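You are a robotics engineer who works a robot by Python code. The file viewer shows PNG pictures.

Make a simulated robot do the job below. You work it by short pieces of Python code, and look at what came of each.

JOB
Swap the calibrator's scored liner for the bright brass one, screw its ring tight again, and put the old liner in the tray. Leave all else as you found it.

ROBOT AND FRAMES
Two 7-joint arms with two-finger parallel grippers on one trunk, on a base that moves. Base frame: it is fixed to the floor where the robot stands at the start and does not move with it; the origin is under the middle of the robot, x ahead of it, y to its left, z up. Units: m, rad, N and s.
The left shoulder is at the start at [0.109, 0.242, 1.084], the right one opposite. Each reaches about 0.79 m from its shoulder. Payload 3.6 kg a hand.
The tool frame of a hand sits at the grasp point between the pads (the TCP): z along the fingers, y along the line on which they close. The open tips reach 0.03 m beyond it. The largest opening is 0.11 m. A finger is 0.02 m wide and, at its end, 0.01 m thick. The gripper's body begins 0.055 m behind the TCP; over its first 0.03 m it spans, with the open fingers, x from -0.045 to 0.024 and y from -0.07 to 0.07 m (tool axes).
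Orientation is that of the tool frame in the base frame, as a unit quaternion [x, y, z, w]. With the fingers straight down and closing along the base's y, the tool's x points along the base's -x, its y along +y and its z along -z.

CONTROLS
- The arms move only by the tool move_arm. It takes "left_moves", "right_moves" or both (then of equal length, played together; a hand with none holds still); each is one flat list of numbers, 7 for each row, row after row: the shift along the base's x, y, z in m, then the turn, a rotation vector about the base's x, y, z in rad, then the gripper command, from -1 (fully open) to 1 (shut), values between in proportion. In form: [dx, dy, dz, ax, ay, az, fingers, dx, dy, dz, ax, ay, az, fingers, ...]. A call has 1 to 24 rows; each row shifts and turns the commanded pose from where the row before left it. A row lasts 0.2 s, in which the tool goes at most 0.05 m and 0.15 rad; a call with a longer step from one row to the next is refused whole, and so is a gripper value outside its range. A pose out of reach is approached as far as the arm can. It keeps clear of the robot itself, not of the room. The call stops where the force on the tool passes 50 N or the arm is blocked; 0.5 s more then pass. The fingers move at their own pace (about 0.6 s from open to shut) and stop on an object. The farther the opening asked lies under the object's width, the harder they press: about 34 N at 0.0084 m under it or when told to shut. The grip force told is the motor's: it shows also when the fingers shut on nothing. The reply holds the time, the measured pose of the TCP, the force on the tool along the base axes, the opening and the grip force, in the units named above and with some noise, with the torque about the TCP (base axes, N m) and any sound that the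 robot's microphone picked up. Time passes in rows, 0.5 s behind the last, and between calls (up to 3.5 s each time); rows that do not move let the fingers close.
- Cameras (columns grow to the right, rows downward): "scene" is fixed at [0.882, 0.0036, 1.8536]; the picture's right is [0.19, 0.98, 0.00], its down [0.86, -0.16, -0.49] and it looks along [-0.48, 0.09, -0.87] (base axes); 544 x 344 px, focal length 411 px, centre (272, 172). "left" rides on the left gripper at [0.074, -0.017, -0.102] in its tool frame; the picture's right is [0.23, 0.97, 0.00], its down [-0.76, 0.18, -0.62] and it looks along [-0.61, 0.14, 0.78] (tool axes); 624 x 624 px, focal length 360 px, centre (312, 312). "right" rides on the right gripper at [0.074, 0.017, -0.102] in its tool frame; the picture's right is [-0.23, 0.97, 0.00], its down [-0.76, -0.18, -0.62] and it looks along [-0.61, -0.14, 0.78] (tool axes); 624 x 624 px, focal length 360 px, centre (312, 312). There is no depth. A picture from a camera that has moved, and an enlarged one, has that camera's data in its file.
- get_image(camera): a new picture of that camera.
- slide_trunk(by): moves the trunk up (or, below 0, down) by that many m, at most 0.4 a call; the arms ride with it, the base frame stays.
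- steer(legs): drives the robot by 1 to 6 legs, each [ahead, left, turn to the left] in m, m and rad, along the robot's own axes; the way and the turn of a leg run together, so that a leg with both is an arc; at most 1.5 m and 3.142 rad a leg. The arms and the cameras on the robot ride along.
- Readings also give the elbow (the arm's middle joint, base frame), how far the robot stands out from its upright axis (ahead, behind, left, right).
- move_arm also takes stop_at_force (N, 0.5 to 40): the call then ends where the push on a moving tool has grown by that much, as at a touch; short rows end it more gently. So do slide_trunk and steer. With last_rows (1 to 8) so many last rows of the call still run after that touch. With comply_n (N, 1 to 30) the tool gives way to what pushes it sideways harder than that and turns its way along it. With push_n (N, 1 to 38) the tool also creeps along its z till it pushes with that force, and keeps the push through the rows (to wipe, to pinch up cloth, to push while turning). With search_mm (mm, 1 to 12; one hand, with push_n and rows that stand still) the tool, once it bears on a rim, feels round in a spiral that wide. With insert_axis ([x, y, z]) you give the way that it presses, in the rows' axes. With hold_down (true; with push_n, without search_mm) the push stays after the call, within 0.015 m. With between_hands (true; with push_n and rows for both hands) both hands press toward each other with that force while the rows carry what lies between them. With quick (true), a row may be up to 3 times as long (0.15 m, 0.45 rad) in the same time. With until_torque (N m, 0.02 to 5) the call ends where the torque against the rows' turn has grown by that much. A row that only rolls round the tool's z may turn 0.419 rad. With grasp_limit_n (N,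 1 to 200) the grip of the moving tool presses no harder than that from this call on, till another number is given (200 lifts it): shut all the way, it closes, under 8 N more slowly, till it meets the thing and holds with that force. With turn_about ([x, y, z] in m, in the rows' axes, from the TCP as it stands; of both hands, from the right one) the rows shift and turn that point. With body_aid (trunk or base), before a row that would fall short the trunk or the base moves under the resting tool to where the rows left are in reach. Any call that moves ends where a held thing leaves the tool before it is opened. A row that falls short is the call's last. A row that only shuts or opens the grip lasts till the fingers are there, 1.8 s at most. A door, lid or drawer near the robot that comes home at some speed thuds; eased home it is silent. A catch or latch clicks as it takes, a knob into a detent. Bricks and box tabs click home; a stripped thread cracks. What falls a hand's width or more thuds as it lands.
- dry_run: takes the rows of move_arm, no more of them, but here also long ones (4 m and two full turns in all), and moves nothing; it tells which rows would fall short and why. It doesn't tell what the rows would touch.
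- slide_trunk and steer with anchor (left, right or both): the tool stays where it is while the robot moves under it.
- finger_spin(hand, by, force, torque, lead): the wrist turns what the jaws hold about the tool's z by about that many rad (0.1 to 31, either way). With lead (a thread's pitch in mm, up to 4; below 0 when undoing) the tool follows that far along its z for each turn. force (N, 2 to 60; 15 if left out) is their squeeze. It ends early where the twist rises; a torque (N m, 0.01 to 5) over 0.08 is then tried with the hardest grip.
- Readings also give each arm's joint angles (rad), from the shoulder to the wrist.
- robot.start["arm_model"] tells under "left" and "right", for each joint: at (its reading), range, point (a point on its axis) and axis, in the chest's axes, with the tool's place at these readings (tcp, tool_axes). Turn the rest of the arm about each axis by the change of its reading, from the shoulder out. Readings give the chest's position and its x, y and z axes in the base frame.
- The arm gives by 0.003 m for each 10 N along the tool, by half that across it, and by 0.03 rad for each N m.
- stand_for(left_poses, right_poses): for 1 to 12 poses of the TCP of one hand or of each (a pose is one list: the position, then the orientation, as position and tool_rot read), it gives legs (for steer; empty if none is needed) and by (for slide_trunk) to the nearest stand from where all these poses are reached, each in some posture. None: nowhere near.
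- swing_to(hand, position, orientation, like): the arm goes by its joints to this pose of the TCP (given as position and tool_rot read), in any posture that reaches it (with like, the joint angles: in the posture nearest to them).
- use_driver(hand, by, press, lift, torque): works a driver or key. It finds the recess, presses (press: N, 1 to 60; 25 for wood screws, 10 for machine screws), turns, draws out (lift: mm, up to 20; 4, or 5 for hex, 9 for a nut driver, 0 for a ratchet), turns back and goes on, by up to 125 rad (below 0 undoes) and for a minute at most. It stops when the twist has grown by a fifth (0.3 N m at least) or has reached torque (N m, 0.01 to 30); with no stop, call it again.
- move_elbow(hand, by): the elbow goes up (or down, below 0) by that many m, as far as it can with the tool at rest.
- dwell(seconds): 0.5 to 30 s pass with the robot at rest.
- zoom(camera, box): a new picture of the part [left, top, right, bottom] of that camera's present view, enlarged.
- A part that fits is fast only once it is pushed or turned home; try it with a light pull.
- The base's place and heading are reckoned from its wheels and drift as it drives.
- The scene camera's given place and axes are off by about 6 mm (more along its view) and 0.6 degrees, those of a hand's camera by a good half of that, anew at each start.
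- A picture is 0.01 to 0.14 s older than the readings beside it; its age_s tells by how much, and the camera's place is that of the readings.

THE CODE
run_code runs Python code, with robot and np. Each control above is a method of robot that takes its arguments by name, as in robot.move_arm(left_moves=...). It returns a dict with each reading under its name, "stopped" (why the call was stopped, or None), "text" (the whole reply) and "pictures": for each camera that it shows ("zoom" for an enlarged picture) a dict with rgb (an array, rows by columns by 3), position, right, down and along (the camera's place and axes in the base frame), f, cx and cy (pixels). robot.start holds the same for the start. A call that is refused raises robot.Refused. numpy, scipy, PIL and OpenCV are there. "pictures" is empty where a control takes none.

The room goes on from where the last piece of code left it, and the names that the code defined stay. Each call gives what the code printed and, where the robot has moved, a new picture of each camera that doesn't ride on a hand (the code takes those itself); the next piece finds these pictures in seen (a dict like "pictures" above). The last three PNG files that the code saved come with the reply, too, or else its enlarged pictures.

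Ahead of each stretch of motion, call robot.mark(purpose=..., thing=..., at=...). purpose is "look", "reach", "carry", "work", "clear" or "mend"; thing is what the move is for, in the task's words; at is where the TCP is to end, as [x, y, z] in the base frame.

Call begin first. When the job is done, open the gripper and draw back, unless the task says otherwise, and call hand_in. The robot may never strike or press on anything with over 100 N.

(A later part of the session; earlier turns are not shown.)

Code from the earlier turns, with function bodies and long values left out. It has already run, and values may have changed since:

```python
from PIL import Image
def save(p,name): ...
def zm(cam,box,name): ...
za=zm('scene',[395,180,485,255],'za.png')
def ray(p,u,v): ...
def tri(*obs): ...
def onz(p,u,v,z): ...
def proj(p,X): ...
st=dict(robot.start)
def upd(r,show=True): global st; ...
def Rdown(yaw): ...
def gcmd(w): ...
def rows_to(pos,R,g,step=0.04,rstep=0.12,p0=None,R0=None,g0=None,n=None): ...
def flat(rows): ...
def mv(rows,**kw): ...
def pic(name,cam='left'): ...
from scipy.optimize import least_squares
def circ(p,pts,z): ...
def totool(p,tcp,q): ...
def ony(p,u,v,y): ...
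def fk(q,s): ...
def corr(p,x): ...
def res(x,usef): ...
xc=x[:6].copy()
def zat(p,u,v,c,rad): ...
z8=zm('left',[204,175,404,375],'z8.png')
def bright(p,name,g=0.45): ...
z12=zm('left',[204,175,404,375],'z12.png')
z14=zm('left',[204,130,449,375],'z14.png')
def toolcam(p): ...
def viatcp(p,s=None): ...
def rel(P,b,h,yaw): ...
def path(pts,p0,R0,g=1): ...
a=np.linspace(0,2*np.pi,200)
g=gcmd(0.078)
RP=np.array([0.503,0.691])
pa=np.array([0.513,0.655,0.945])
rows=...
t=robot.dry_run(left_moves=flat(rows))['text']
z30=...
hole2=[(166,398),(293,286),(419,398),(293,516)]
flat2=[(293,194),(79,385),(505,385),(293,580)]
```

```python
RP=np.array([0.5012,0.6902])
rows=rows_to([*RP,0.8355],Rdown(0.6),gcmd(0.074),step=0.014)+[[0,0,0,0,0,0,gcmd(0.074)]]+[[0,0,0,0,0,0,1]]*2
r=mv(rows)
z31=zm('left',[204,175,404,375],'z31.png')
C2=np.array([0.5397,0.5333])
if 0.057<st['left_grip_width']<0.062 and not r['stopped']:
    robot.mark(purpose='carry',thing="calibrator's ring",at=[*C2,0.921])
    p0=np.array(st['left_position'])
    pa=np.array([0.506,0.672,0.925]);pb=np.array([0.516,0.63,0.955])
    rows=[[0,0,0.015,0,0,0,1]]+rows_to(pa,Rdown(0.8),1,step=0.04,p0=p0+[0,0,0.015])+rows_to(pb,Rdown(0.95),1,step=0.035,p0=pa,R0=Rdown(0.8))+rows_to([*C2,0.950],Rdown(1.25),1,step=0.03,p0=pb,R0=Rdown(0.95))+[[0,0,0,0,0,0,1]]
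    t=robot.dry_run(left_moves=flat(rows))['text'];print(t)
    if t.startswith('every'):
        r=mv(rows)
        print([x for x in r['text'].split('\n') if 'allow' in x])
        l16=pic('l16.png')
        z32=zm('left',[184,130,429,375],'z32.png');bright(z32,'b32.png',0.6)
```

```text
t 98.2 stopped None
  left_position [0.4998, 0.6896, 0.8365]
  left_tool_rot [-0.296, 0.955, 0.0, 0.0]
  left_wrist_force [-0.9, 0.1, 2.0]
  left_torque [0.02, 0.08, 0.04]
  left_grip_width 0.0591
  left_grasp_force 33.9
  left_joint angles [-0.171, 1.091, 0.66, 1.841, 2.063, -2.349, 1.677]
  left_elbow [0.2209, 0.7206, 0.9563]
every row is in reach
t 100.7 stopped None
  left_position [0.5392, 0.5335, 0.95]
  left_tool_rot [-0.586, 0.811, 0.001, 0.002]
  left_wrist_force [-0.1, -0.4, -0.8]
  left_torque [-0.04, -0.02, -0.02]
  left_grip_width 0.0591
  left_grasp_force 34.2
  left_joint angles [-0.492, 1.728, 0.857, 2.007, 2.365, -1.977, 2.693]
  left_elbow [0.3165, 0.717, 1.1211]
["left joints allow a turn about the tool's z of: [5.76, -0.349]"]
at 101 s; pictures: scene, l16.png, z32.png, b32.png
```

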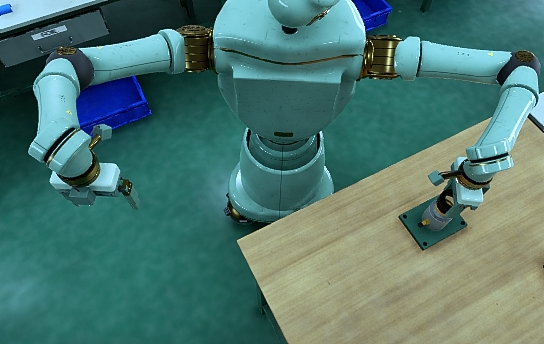

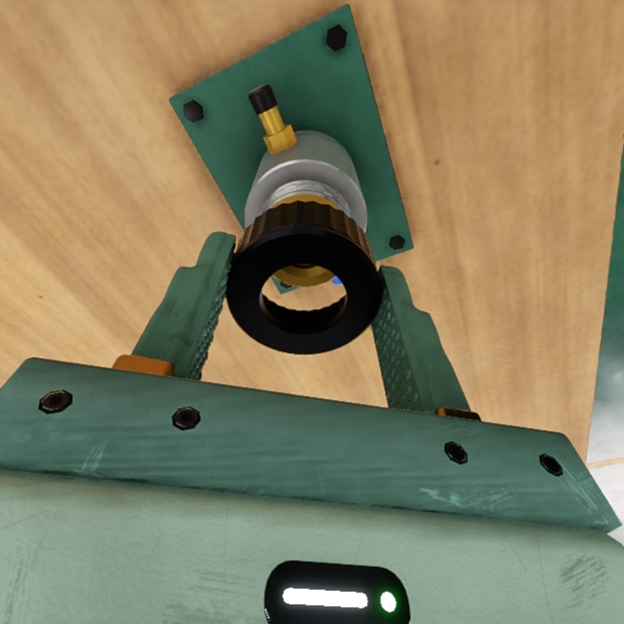

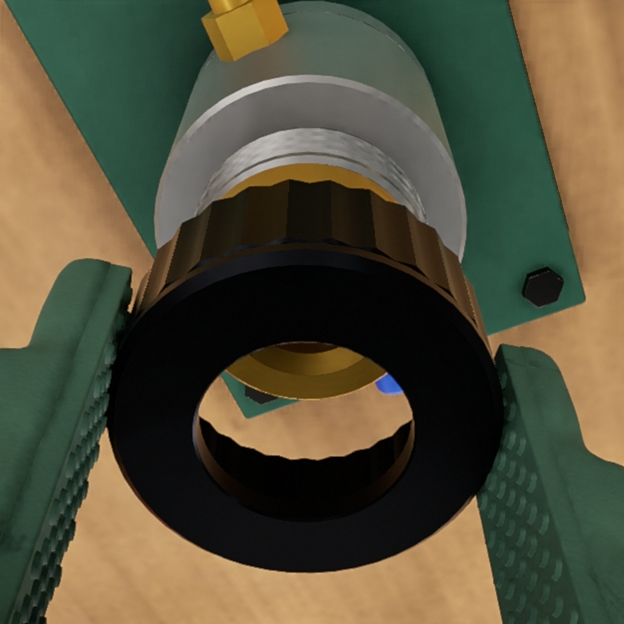

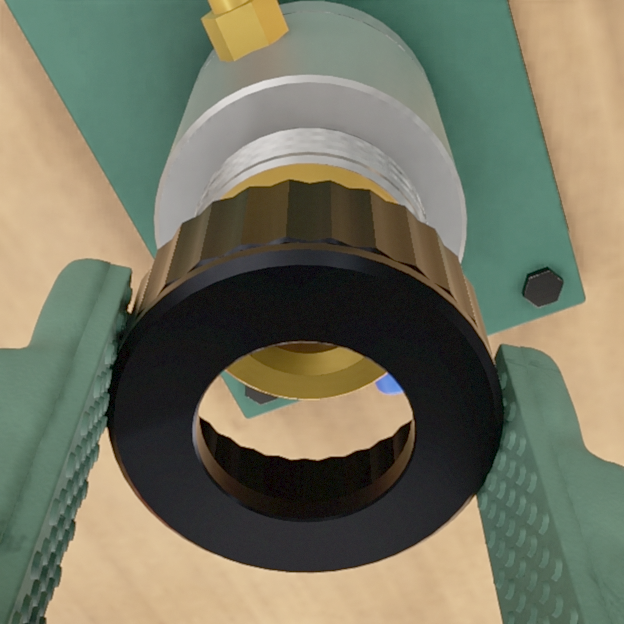

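```python
t32=toolcam(z32)
print('ring',[(z,circ(t32,[(193,428),(305,340),(417,428),(305,522)],z)) for z in (0.005,0.006,0.007)])
print('body',[(z,circ(t32,[(310,74),(154,215),(467,215),(200,117),(420,116)],z)) for z in (0.071,0.073,0.075)])
print('z14 body',[(z,circ(toolcam(z14),[(260,67),(102,212),(416,215),(150,110),(370,110)],z)) for z in (0.072,0.074,0.076)])
im=z32['rgb'].copy()
for zz,rad,col in [(0.073,0.0315,(255,0,0)),(0.0465,0.0215,(0,255,0)),(0.006,0.0165,(0,255,255)),(0.006,0.028,(0,255,255))]:
    P=np.c_[rad*np.cos(a),rad*np.sin(a),np.full(200,zz)]
    for u,v in proj(t32,P): im[int(round(v)),int(round(u))]=col
Image.fromarray(im).save('ov.png')
```

```text
ring [(0.005, (array([ 0.0003, -0.0005]), np.float64(0.0164), np.float64(7e-05))), (0.006, (array([-0.0004, -0.0003]), np.float64(0.0165), np.float64(7e-05))), (0.007, (array([-0.0011, -0.0002]), np.float64(0.0167), np.float64(8e-05)))]
body [(0.071, (array([ 0.0017, -0.0003]), np.float64(0.0314), np.float64(5e-05))), (0.073, (array([ 0.0008, -0.0001]), np.float64(0.0318), np.float64(5e-05))), (0.075, (array([-0.0001,  0.0001]), np.float64(0.0321), np.float64(5e-05)))]
z14 body [(0.072, (array([ 0.0025, -0.0005]), np.float64(0.0315), np.float64(0.00012))), (0.074, (array([ 0.0016, -0.0003]), np.float64(0.0319), np.float64(0.00012))), (0.076, (array([ 0.0007, -0.0002]), np.float64(0.0323), np.float64(0.00012)))]
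at 101 s; pictures: ov.png
```

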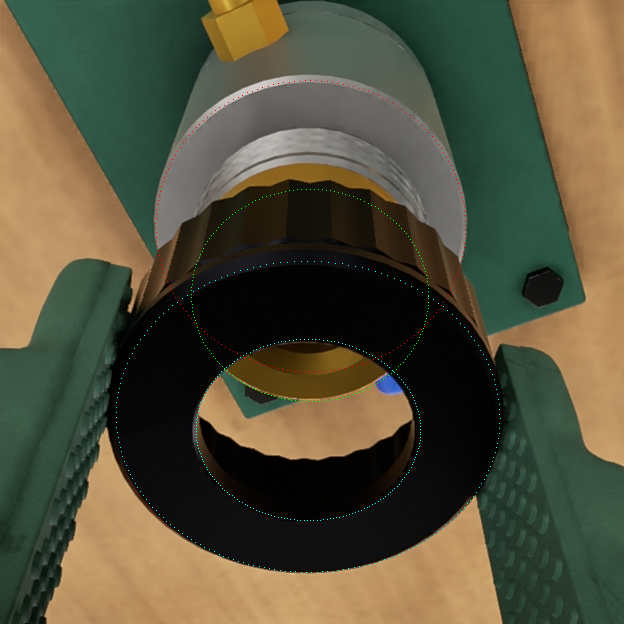

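```python
rows=[[-0.0001,-0.0003,-0.005,0,0,0,1]]*2+[[0,0,-0.004,0,0,0,1]]*3+[[0,0,-0.002,0,0,0,1]]*8
r=mv(rows,stop_at_force=6)
print([x for x in r['text'].split('\n') if 'allow' in x or 'sound' in x])
z33=zm('left',[204,175,404,375],'z33.png')
```

```text
t 102.9 stopped stopped in row 9 (left hand): the force on the tool changed by as much as was asked; the commanded pose now lies on the row's line, as far along as the tool got
  left_position [0.5393, 0.5324, 0.925]
  left_tool_rot [-0.585, 0.811, 0.001, 0.001]
  left_wrist_force [-0.9, -1.8, -1.5]
  left_torque [-0.09, 0.02, 0.02]
  left_grip_width 0.0587
  left_grasp_force 33.7
  left_joint angles [-0.536, 1.721, 0.824, 2.018, 2.279, -1.885, 2.646]
  left_elbow [0.3162, 0.7163, 1.1187]
["left joints allow a turn about the tool's z of: [5.585, -0.349]"]
at 103 s; pictures: scene, z33.png
```

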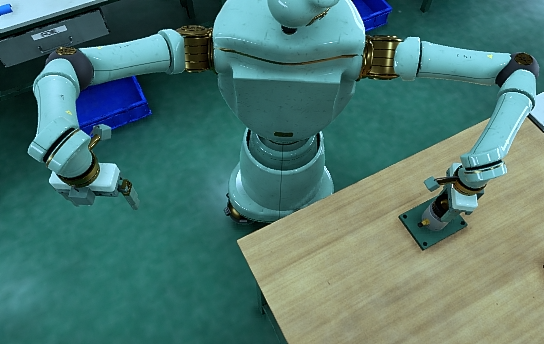

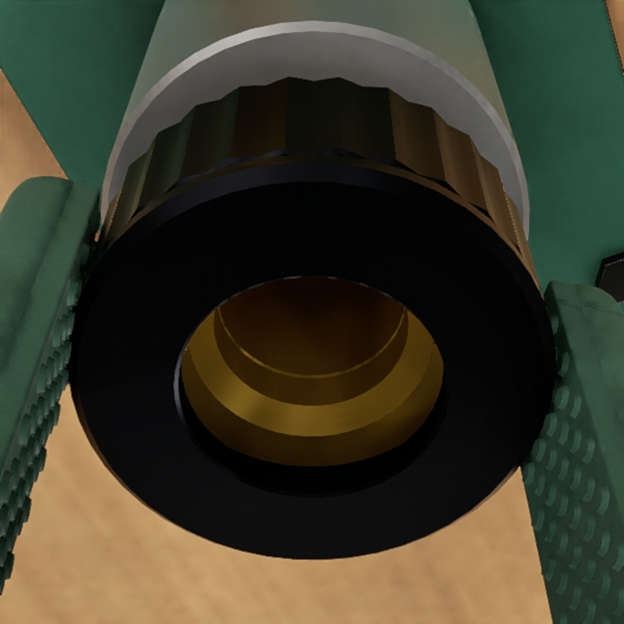

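```python
from scipy.ndimage import map_coordinates, gaussian_filter
def fitcirc(p,c0,z0,rad,angs,sign=0,free_r=False):
    t=toolcam(p);G=gaussian_filter((p['rgb']/255.)**0.5,(1,1,0))
    def score(x):
        rr=x[3] if free_r else rad
        out=[]
        for dr in (-0.0003,0.0003):
            P=np.c_[x[0]+(rr+dr)*np.cos(angs),x[1]+(rr+dr)*np.sin(angs),np.full(len(angs),x[2])]
            uv=proj(t,P);out.append(np.stack([map_coordinates(G[...,k],[uv[:,1],uv[:,0]],order=1) for k in range(3)],1))
        return np.linalg.norm(out[0]-out[1],axis=1).mean()
    best=max(((score((c0[0]+dx,c0[1]+dy,z0+dz)),c0[0]+dx,c0[1]+dy,z0+dz) for dx in np.arange(-.004,.0041,.00025) for dy in np.arange(-.0015,.0016,.00025) for dz in np.arange(-.005,.0051,.0005)))
    return np.round(best,4)
for nm,p,pts in [('z8',z8,[(305,43),(97,205),(539,225),(160,100),(470,110)]),('z12',z12,[(315,9),(103,190),(528,205),(170,67),(460,66)]),('z33',z33,[(315,21),(102,205),(530,215),(170,77),(460,77)])]:
    print(nm,[(z,circ(toolcam(p),pts,z)[:2]) for z in ((0.034,0.037) if nm=='z8' else (0.044,0.046,0.048))])
print('ring',[(z,circ(toolcam(z33),[(174,382),(312,273),(449,382),(312,497)],z)) for z in (0.004,0.005,0.006)])
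print('liner',[(z,circ(toolcam(z33),[(189,340),(215,395),(311,433),(408,395),(433,345)],z)) for z in (0.018,0.020,0.022)])
a2=np.hstack([z12['rgb'],z33['rgb']]);Image.fromarray((255*(a2/255.)**0.5).astype(np.uint8)).save('cmp.png')
s4=zm('scene',[395,170,485,245],'s4.png')
```

```text
z8 [(0.034, (array([ 0.0013, -0.0005]), np.float64(0.0307))), (0.037, (array([-0.0004, -0.0001]), np.float64(0.0314)))]
z12 [(0.044, (array([ 0.0022, -0.0006]), np.float64(0.0306))), (0.046, (array([ 0.0012, -0.0004]), np.float64(0.0311))), (0.048, (array([ 0.0001, -0.0002]), np.float64(0.0315)))]
z33 [(0.044, (array([ 0.0003, -0.0002]), np.float64(0.0311))), (0.046, (array([-0.0007,  0.0001]), np.float64(0.0315))), (0.048, (array([-0.0018,  0.0003]), np.float64(0.0319)))]
ring [(0.004, (array([ 0.0014, -0.0007]), np.float64(0.0162), np.float64(8e-05))), (0.005, (array([ 0.0007, -0.0006]), np.float64(0.0164), np.float64(8e-05))), (0.006, (array([-0.    , -0.0004]), np.float64(0.0166), np.float64(8e-05)))]
liner [(0.018, (array([ 0.    , -0.0006]), np.float64(0.0158), np.float64(6e-05))), (0.02, (array([-0.0013, -0.0003]), np.float64(0.016), np.float64(6e-05))), (0.022, (array([-0.0026, -0.0001]), np.float64(0.0163), np.float64(6e-05)))]
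at 103 s; pictures: cmp.png, s4.png
```

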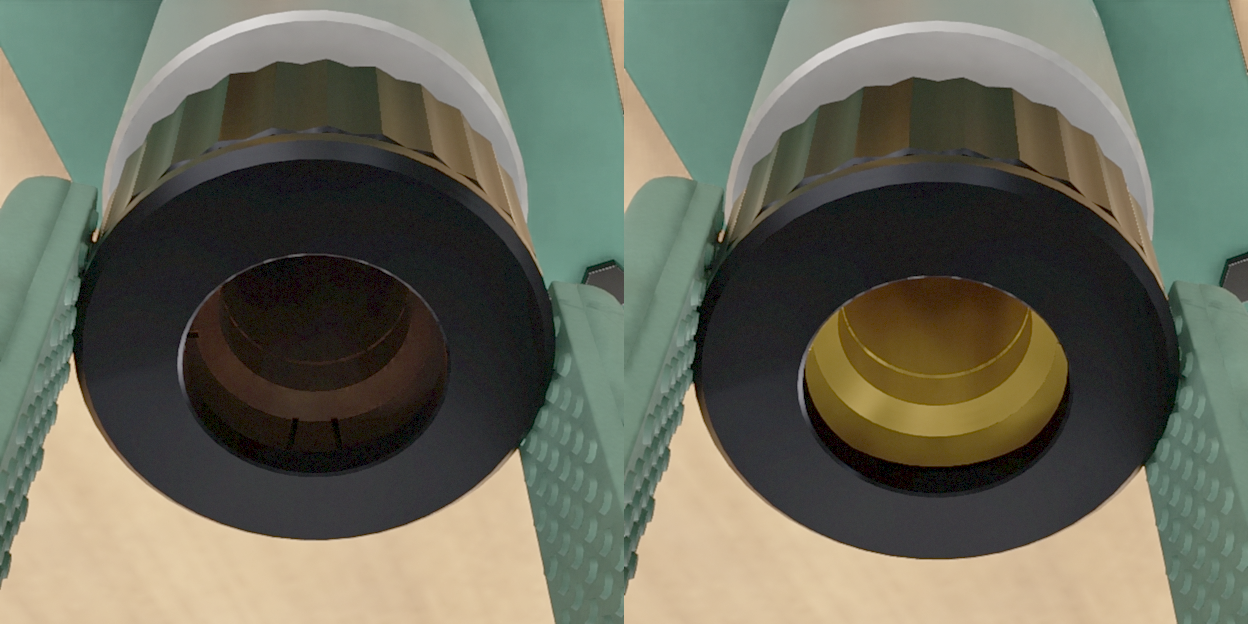

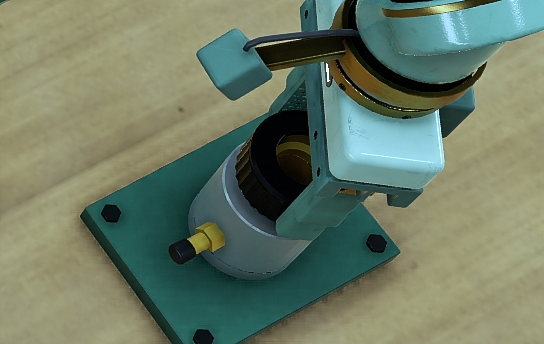

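```python
robot.mark(purpose='work',thing="calibrator's ring",at=[*C2,0.915])
rows=[[0,0,0,0,0,-0.05,1],[0,0,0,0,0,-0.15,1]]+[[0,0,0,0,0,-0.25,1]]*9
print(robot.dry_run(left_moves=flat(rows+[[0,0,0,0,0,-0.3,1]]*9))['text'])
r=mv(rows,push_n=5,until_torque=0.5)
def extra(r): print([x for x in r['text'].split('\n') if not x.startswith(('left_','right_','chest','stands','robot x','trunk','time'))], r.get('left_mean force'))
extra(r)
z34=zm('left',[204,175,404,375],'z34.png')
```

```text
every row is in reach
t 105.6 stopped None
  left_position [0.5383, 0.5347, 0.9203]
  left_tool_rot [0.562, 0.827, 0.001, -0.001]
  left_wrist_force [-5.2, 1.5, 3.9]
  left_torque [-0.02, 0.05, 0.03]
  left_grip_width 0.0587
  left_grasp_force 32.7
  left_joint angles [-0.567, 1.716, 0.846, 2.014, 2.272, -1.883, 0.195]
  left_elbow [0.3164, 0.7168, 1.1156]
["left joints allow a turn about the tool's z of: [3.142, -3.665]"] None
at 106 s; pictures: scene, z34.png
```

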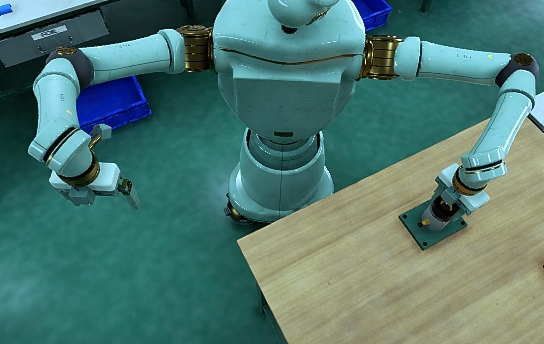

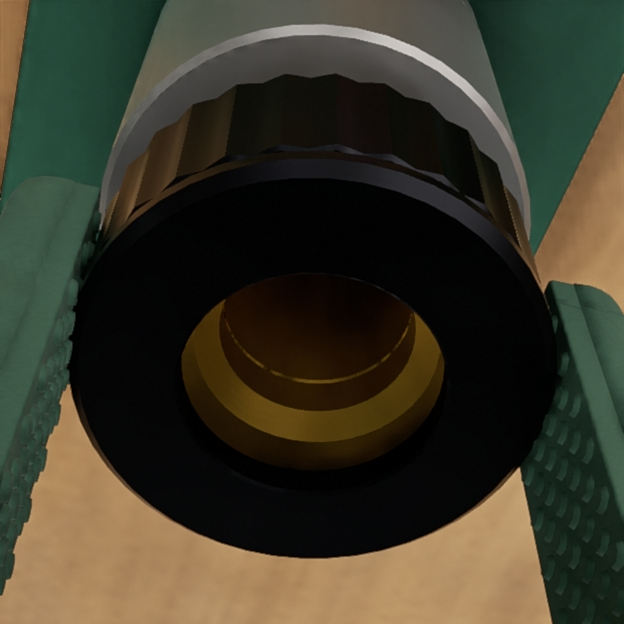

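```python
rows=[[-0.00006,0.00005,0,0,0,-0.31,1]]*9
print(robot.dry_run(left_moves=flat(rows))['text'])
r=mv(rows,push_n=4,until_torque=0.5)
extra(r)
z35=zm('left',[204,175,404,375],'z35.png')
```

```text
every row is in reach
t 107.9 stopped None
  left_position [0.5399, 0.5333, 0.9212]
  left_tool_rot [0.911, -0.413, 0.0, 0.0]
  left_wrist_force [0.3, -5.2, 4.1]
  left_torque [-0.01, 0.0, 0.04]
  left_grip_width 0.0587
  left_grasp_force 33.1
  left_joint angles [-0.606, 1.712, 0.888, 2.016, 2.267, -1.885, -2.601]
  left_elbow [0.3131, 0.7173, 1.1142]
["left joints allow a turn about the tool's z of: [0.349, -6.283]"] None
at 108 s; pictures: scene, z35.png
```

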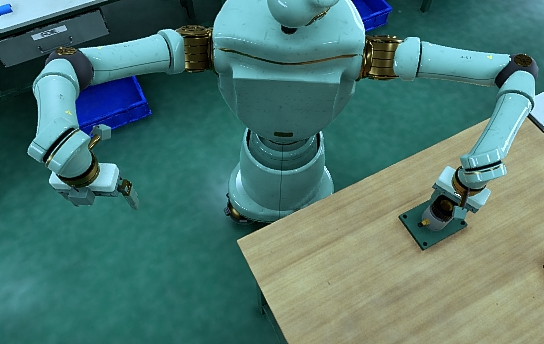

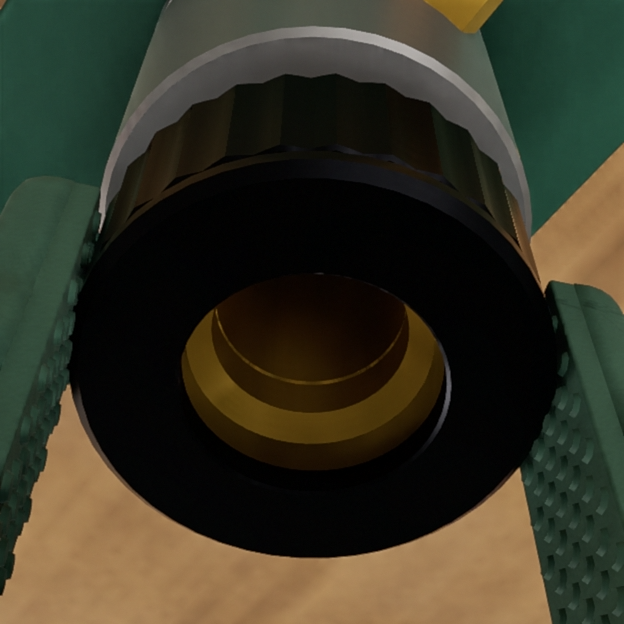

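```python
r=upd(robot.finger_spin(hand='left',by=22,force=20,lead=2.0,torque=1.0))
extra(r)
z36=zm('left',[204,175,404,375],'z36.png')
s5=zm('scene',[395,180,485,255],'s5.png')
```

```text
t 148.6 stopped the twist at the wrist rose to the torque asked for
  left_position [0.5394, 0.5329, 0.9155]
  left_tool_rot [0.958, 0.287, 0.005, -0.002]
  left_wrist_force [-0.1, -0.9, 0.0]
  left_torque [-0.02, 0.03, 0.01]
  left_grip_width 0.0747
  left_grasp_force 0.1
  left_joint angles [-0.066, 1.963, 0.154, 2.028, 2.25, -1.475, -1.386]
  left_elbow [0.3146, 0.6968, 1.1913]
['fingers rolled: 14.224', 'strokes: 7', 'stopped: the twist at the wrist rose to the torque asked for'] [0.73, 0.03, -0.83]
at 149 s; pictures: scene, z36.png, s5.png
```

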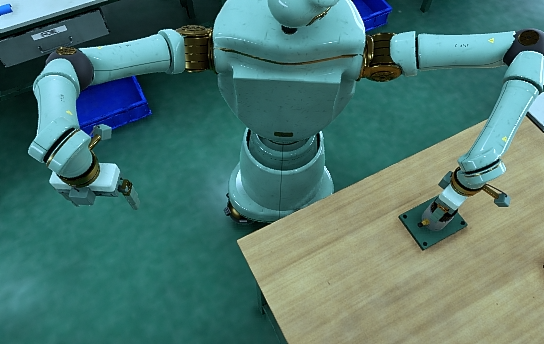

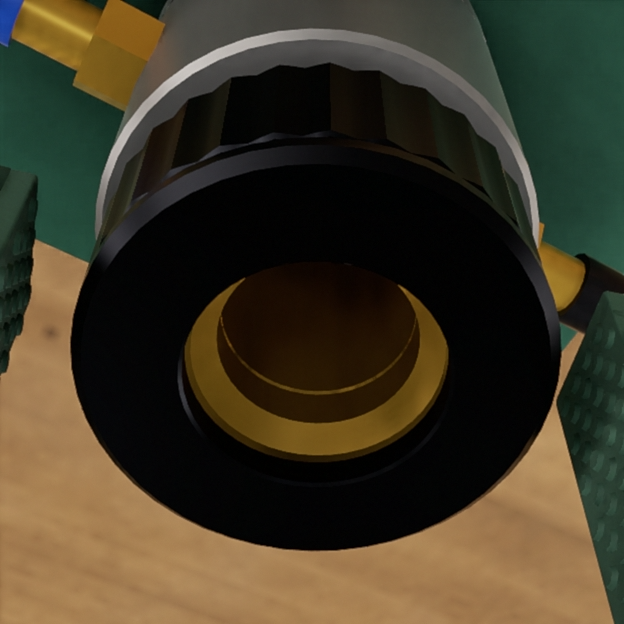

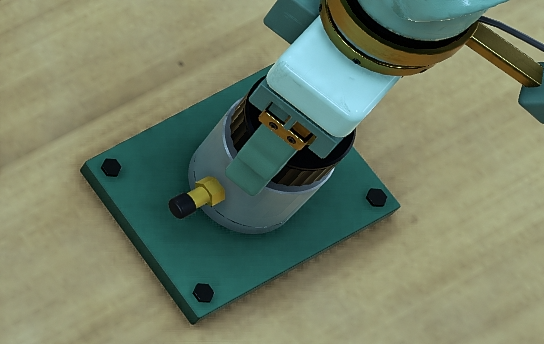

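```python
imgs=[robot.zoom(camera='scene',box=[395,180,485,255])['pictures']['zoom']['rgb'].astype(float) for i in range(3)]
now=np.mean(imgs,0);was=za['rgb'].astype(float)
def shift(A,Bm,box):
    x0,y0,x1,y1=box;A=gaussian_filter(A.mean(2),1);Bm=gaussian_filter(Bm.mean(2),1)
    yy,xx=np.mgrid[y0:y1,x0:x1];d=np.array([0.68,-0.76])
    f=lambda x:(map_coordinates(Bm,[yy+x[0]*d[1],xx+x[0]*d[0]],order=3)*x[1]+x[2]-A[y0:y1,x0:x1]).ravel()
    return least_squares(f,[0.01,1,0],diff_step=1e-3).x.round(3)
for box in [(280,178,318,190),(228,115,238,138),(343,143,358,158),(90,155,125,185)]:
    print(box,shift(was,now,box))
a2=np.hstack([was[60:210,215:365],now[60:210,215:365]])
Image.fromarray((255*(a2/255.)**0.5).astype(np.uint8)).resize((1200,600),Image.LANCZOS).save('cmp.png')
```

```text
(280, 178, 318, 190) [-0.389  0.932  7.409]
(228, 115, 238, 138) [-1.108  0.944  9.138]
(343, 143, 358, 158) [-0.116  1.096 -0.311]
(90, 155, 125, 185) [-0.165  1.131  1.313]
at 149 s; pictures: cmp.png
```

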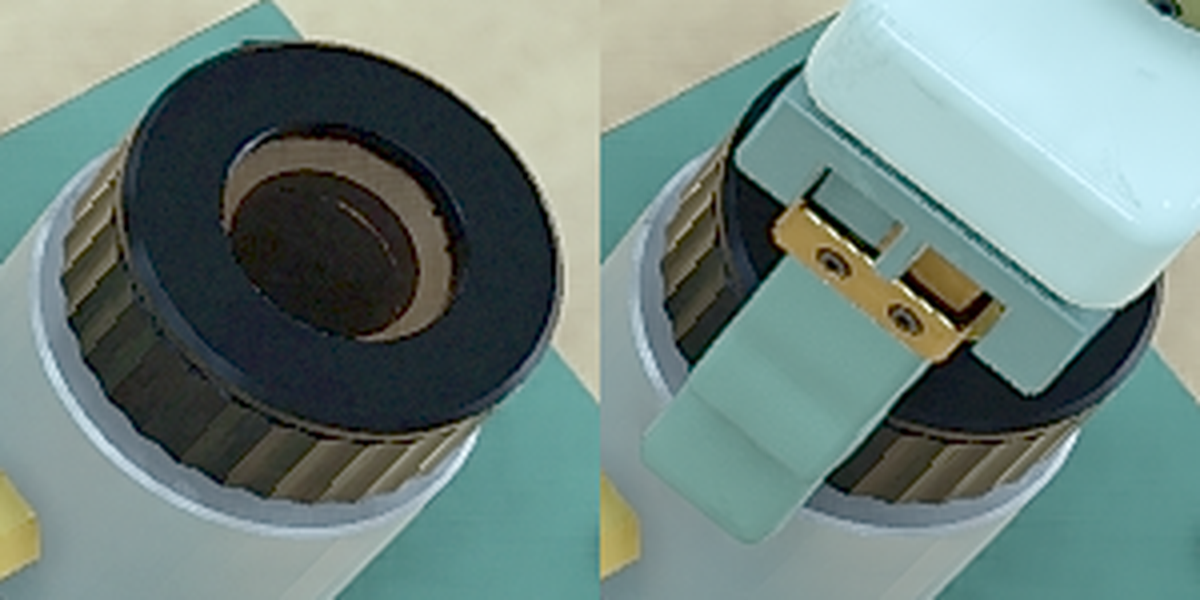

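```python
robot.mark(purpose='clear',thing="calibrator's ring",at=[0.46,0.51,1.06])
rows=[[0,0,0.015,0,0,0,-1],[0,0,0.03,0,0,0,-1],[-0.012,-0.004,0.035,0,0,0,-1],[-0.025,-0.007,0.03,0,0,0,-1],[-0.027,-0.008,0.022,0,0,0,-1],[-0.015,-0.004,0.012,0,0,0,-1]]
t=robot.dry_run(left_moves=flat(rows))['text'];print(t)
if t.startswith('every'):
    r=mv(rows);extra(r)
s6=zm('scene',[395,180,485,255],'s6.png')
l17=pic('l17.png')
```

```text
every row is in reach
t 150.3 stopped None
  left_position [0.4605, 0.5091, 1.0605]
  left_tool_rot [0.958, 0.287, 0.006, -0.002]
  left_wrist_force [0.2, -0.1, 0.1]
  left_torque [0.0, 0.07, 0.0]
  left_grip_width 0.1096
  left_grasp_force 0.1
  left_joint angles [0.494, 2.171, 0.03, 2.183, 2.754, -1.766, -1.264]
  left_elbow [0.231, 0.6909, 1.2628]
["left joints allow a turn about the tool's z of: [2.094, -4.712]"] None
at 150 s; pictures: scene, s6.png, l17.png
```

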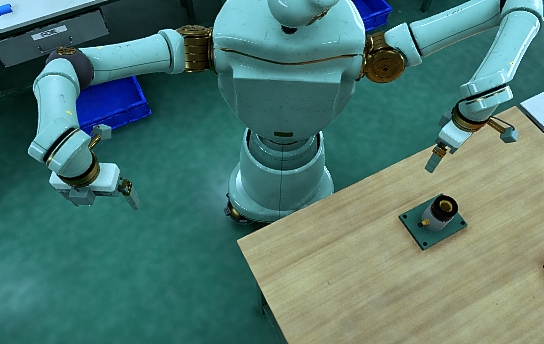

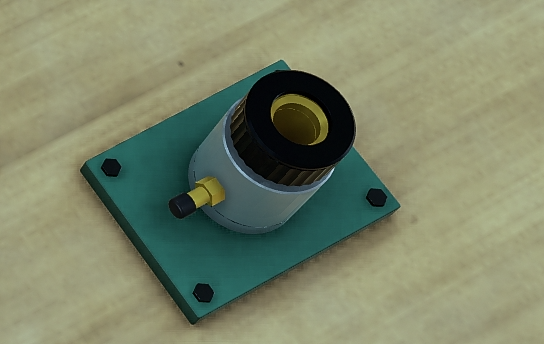

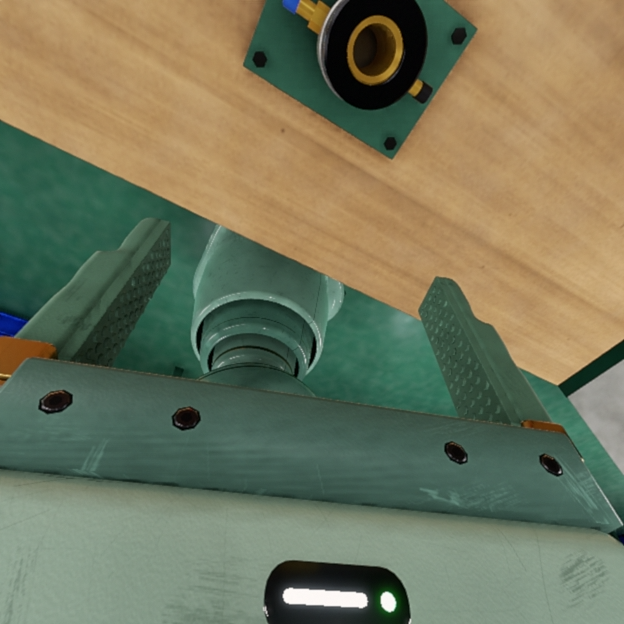

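Request:
hand_in()

```text
Handed in.
```

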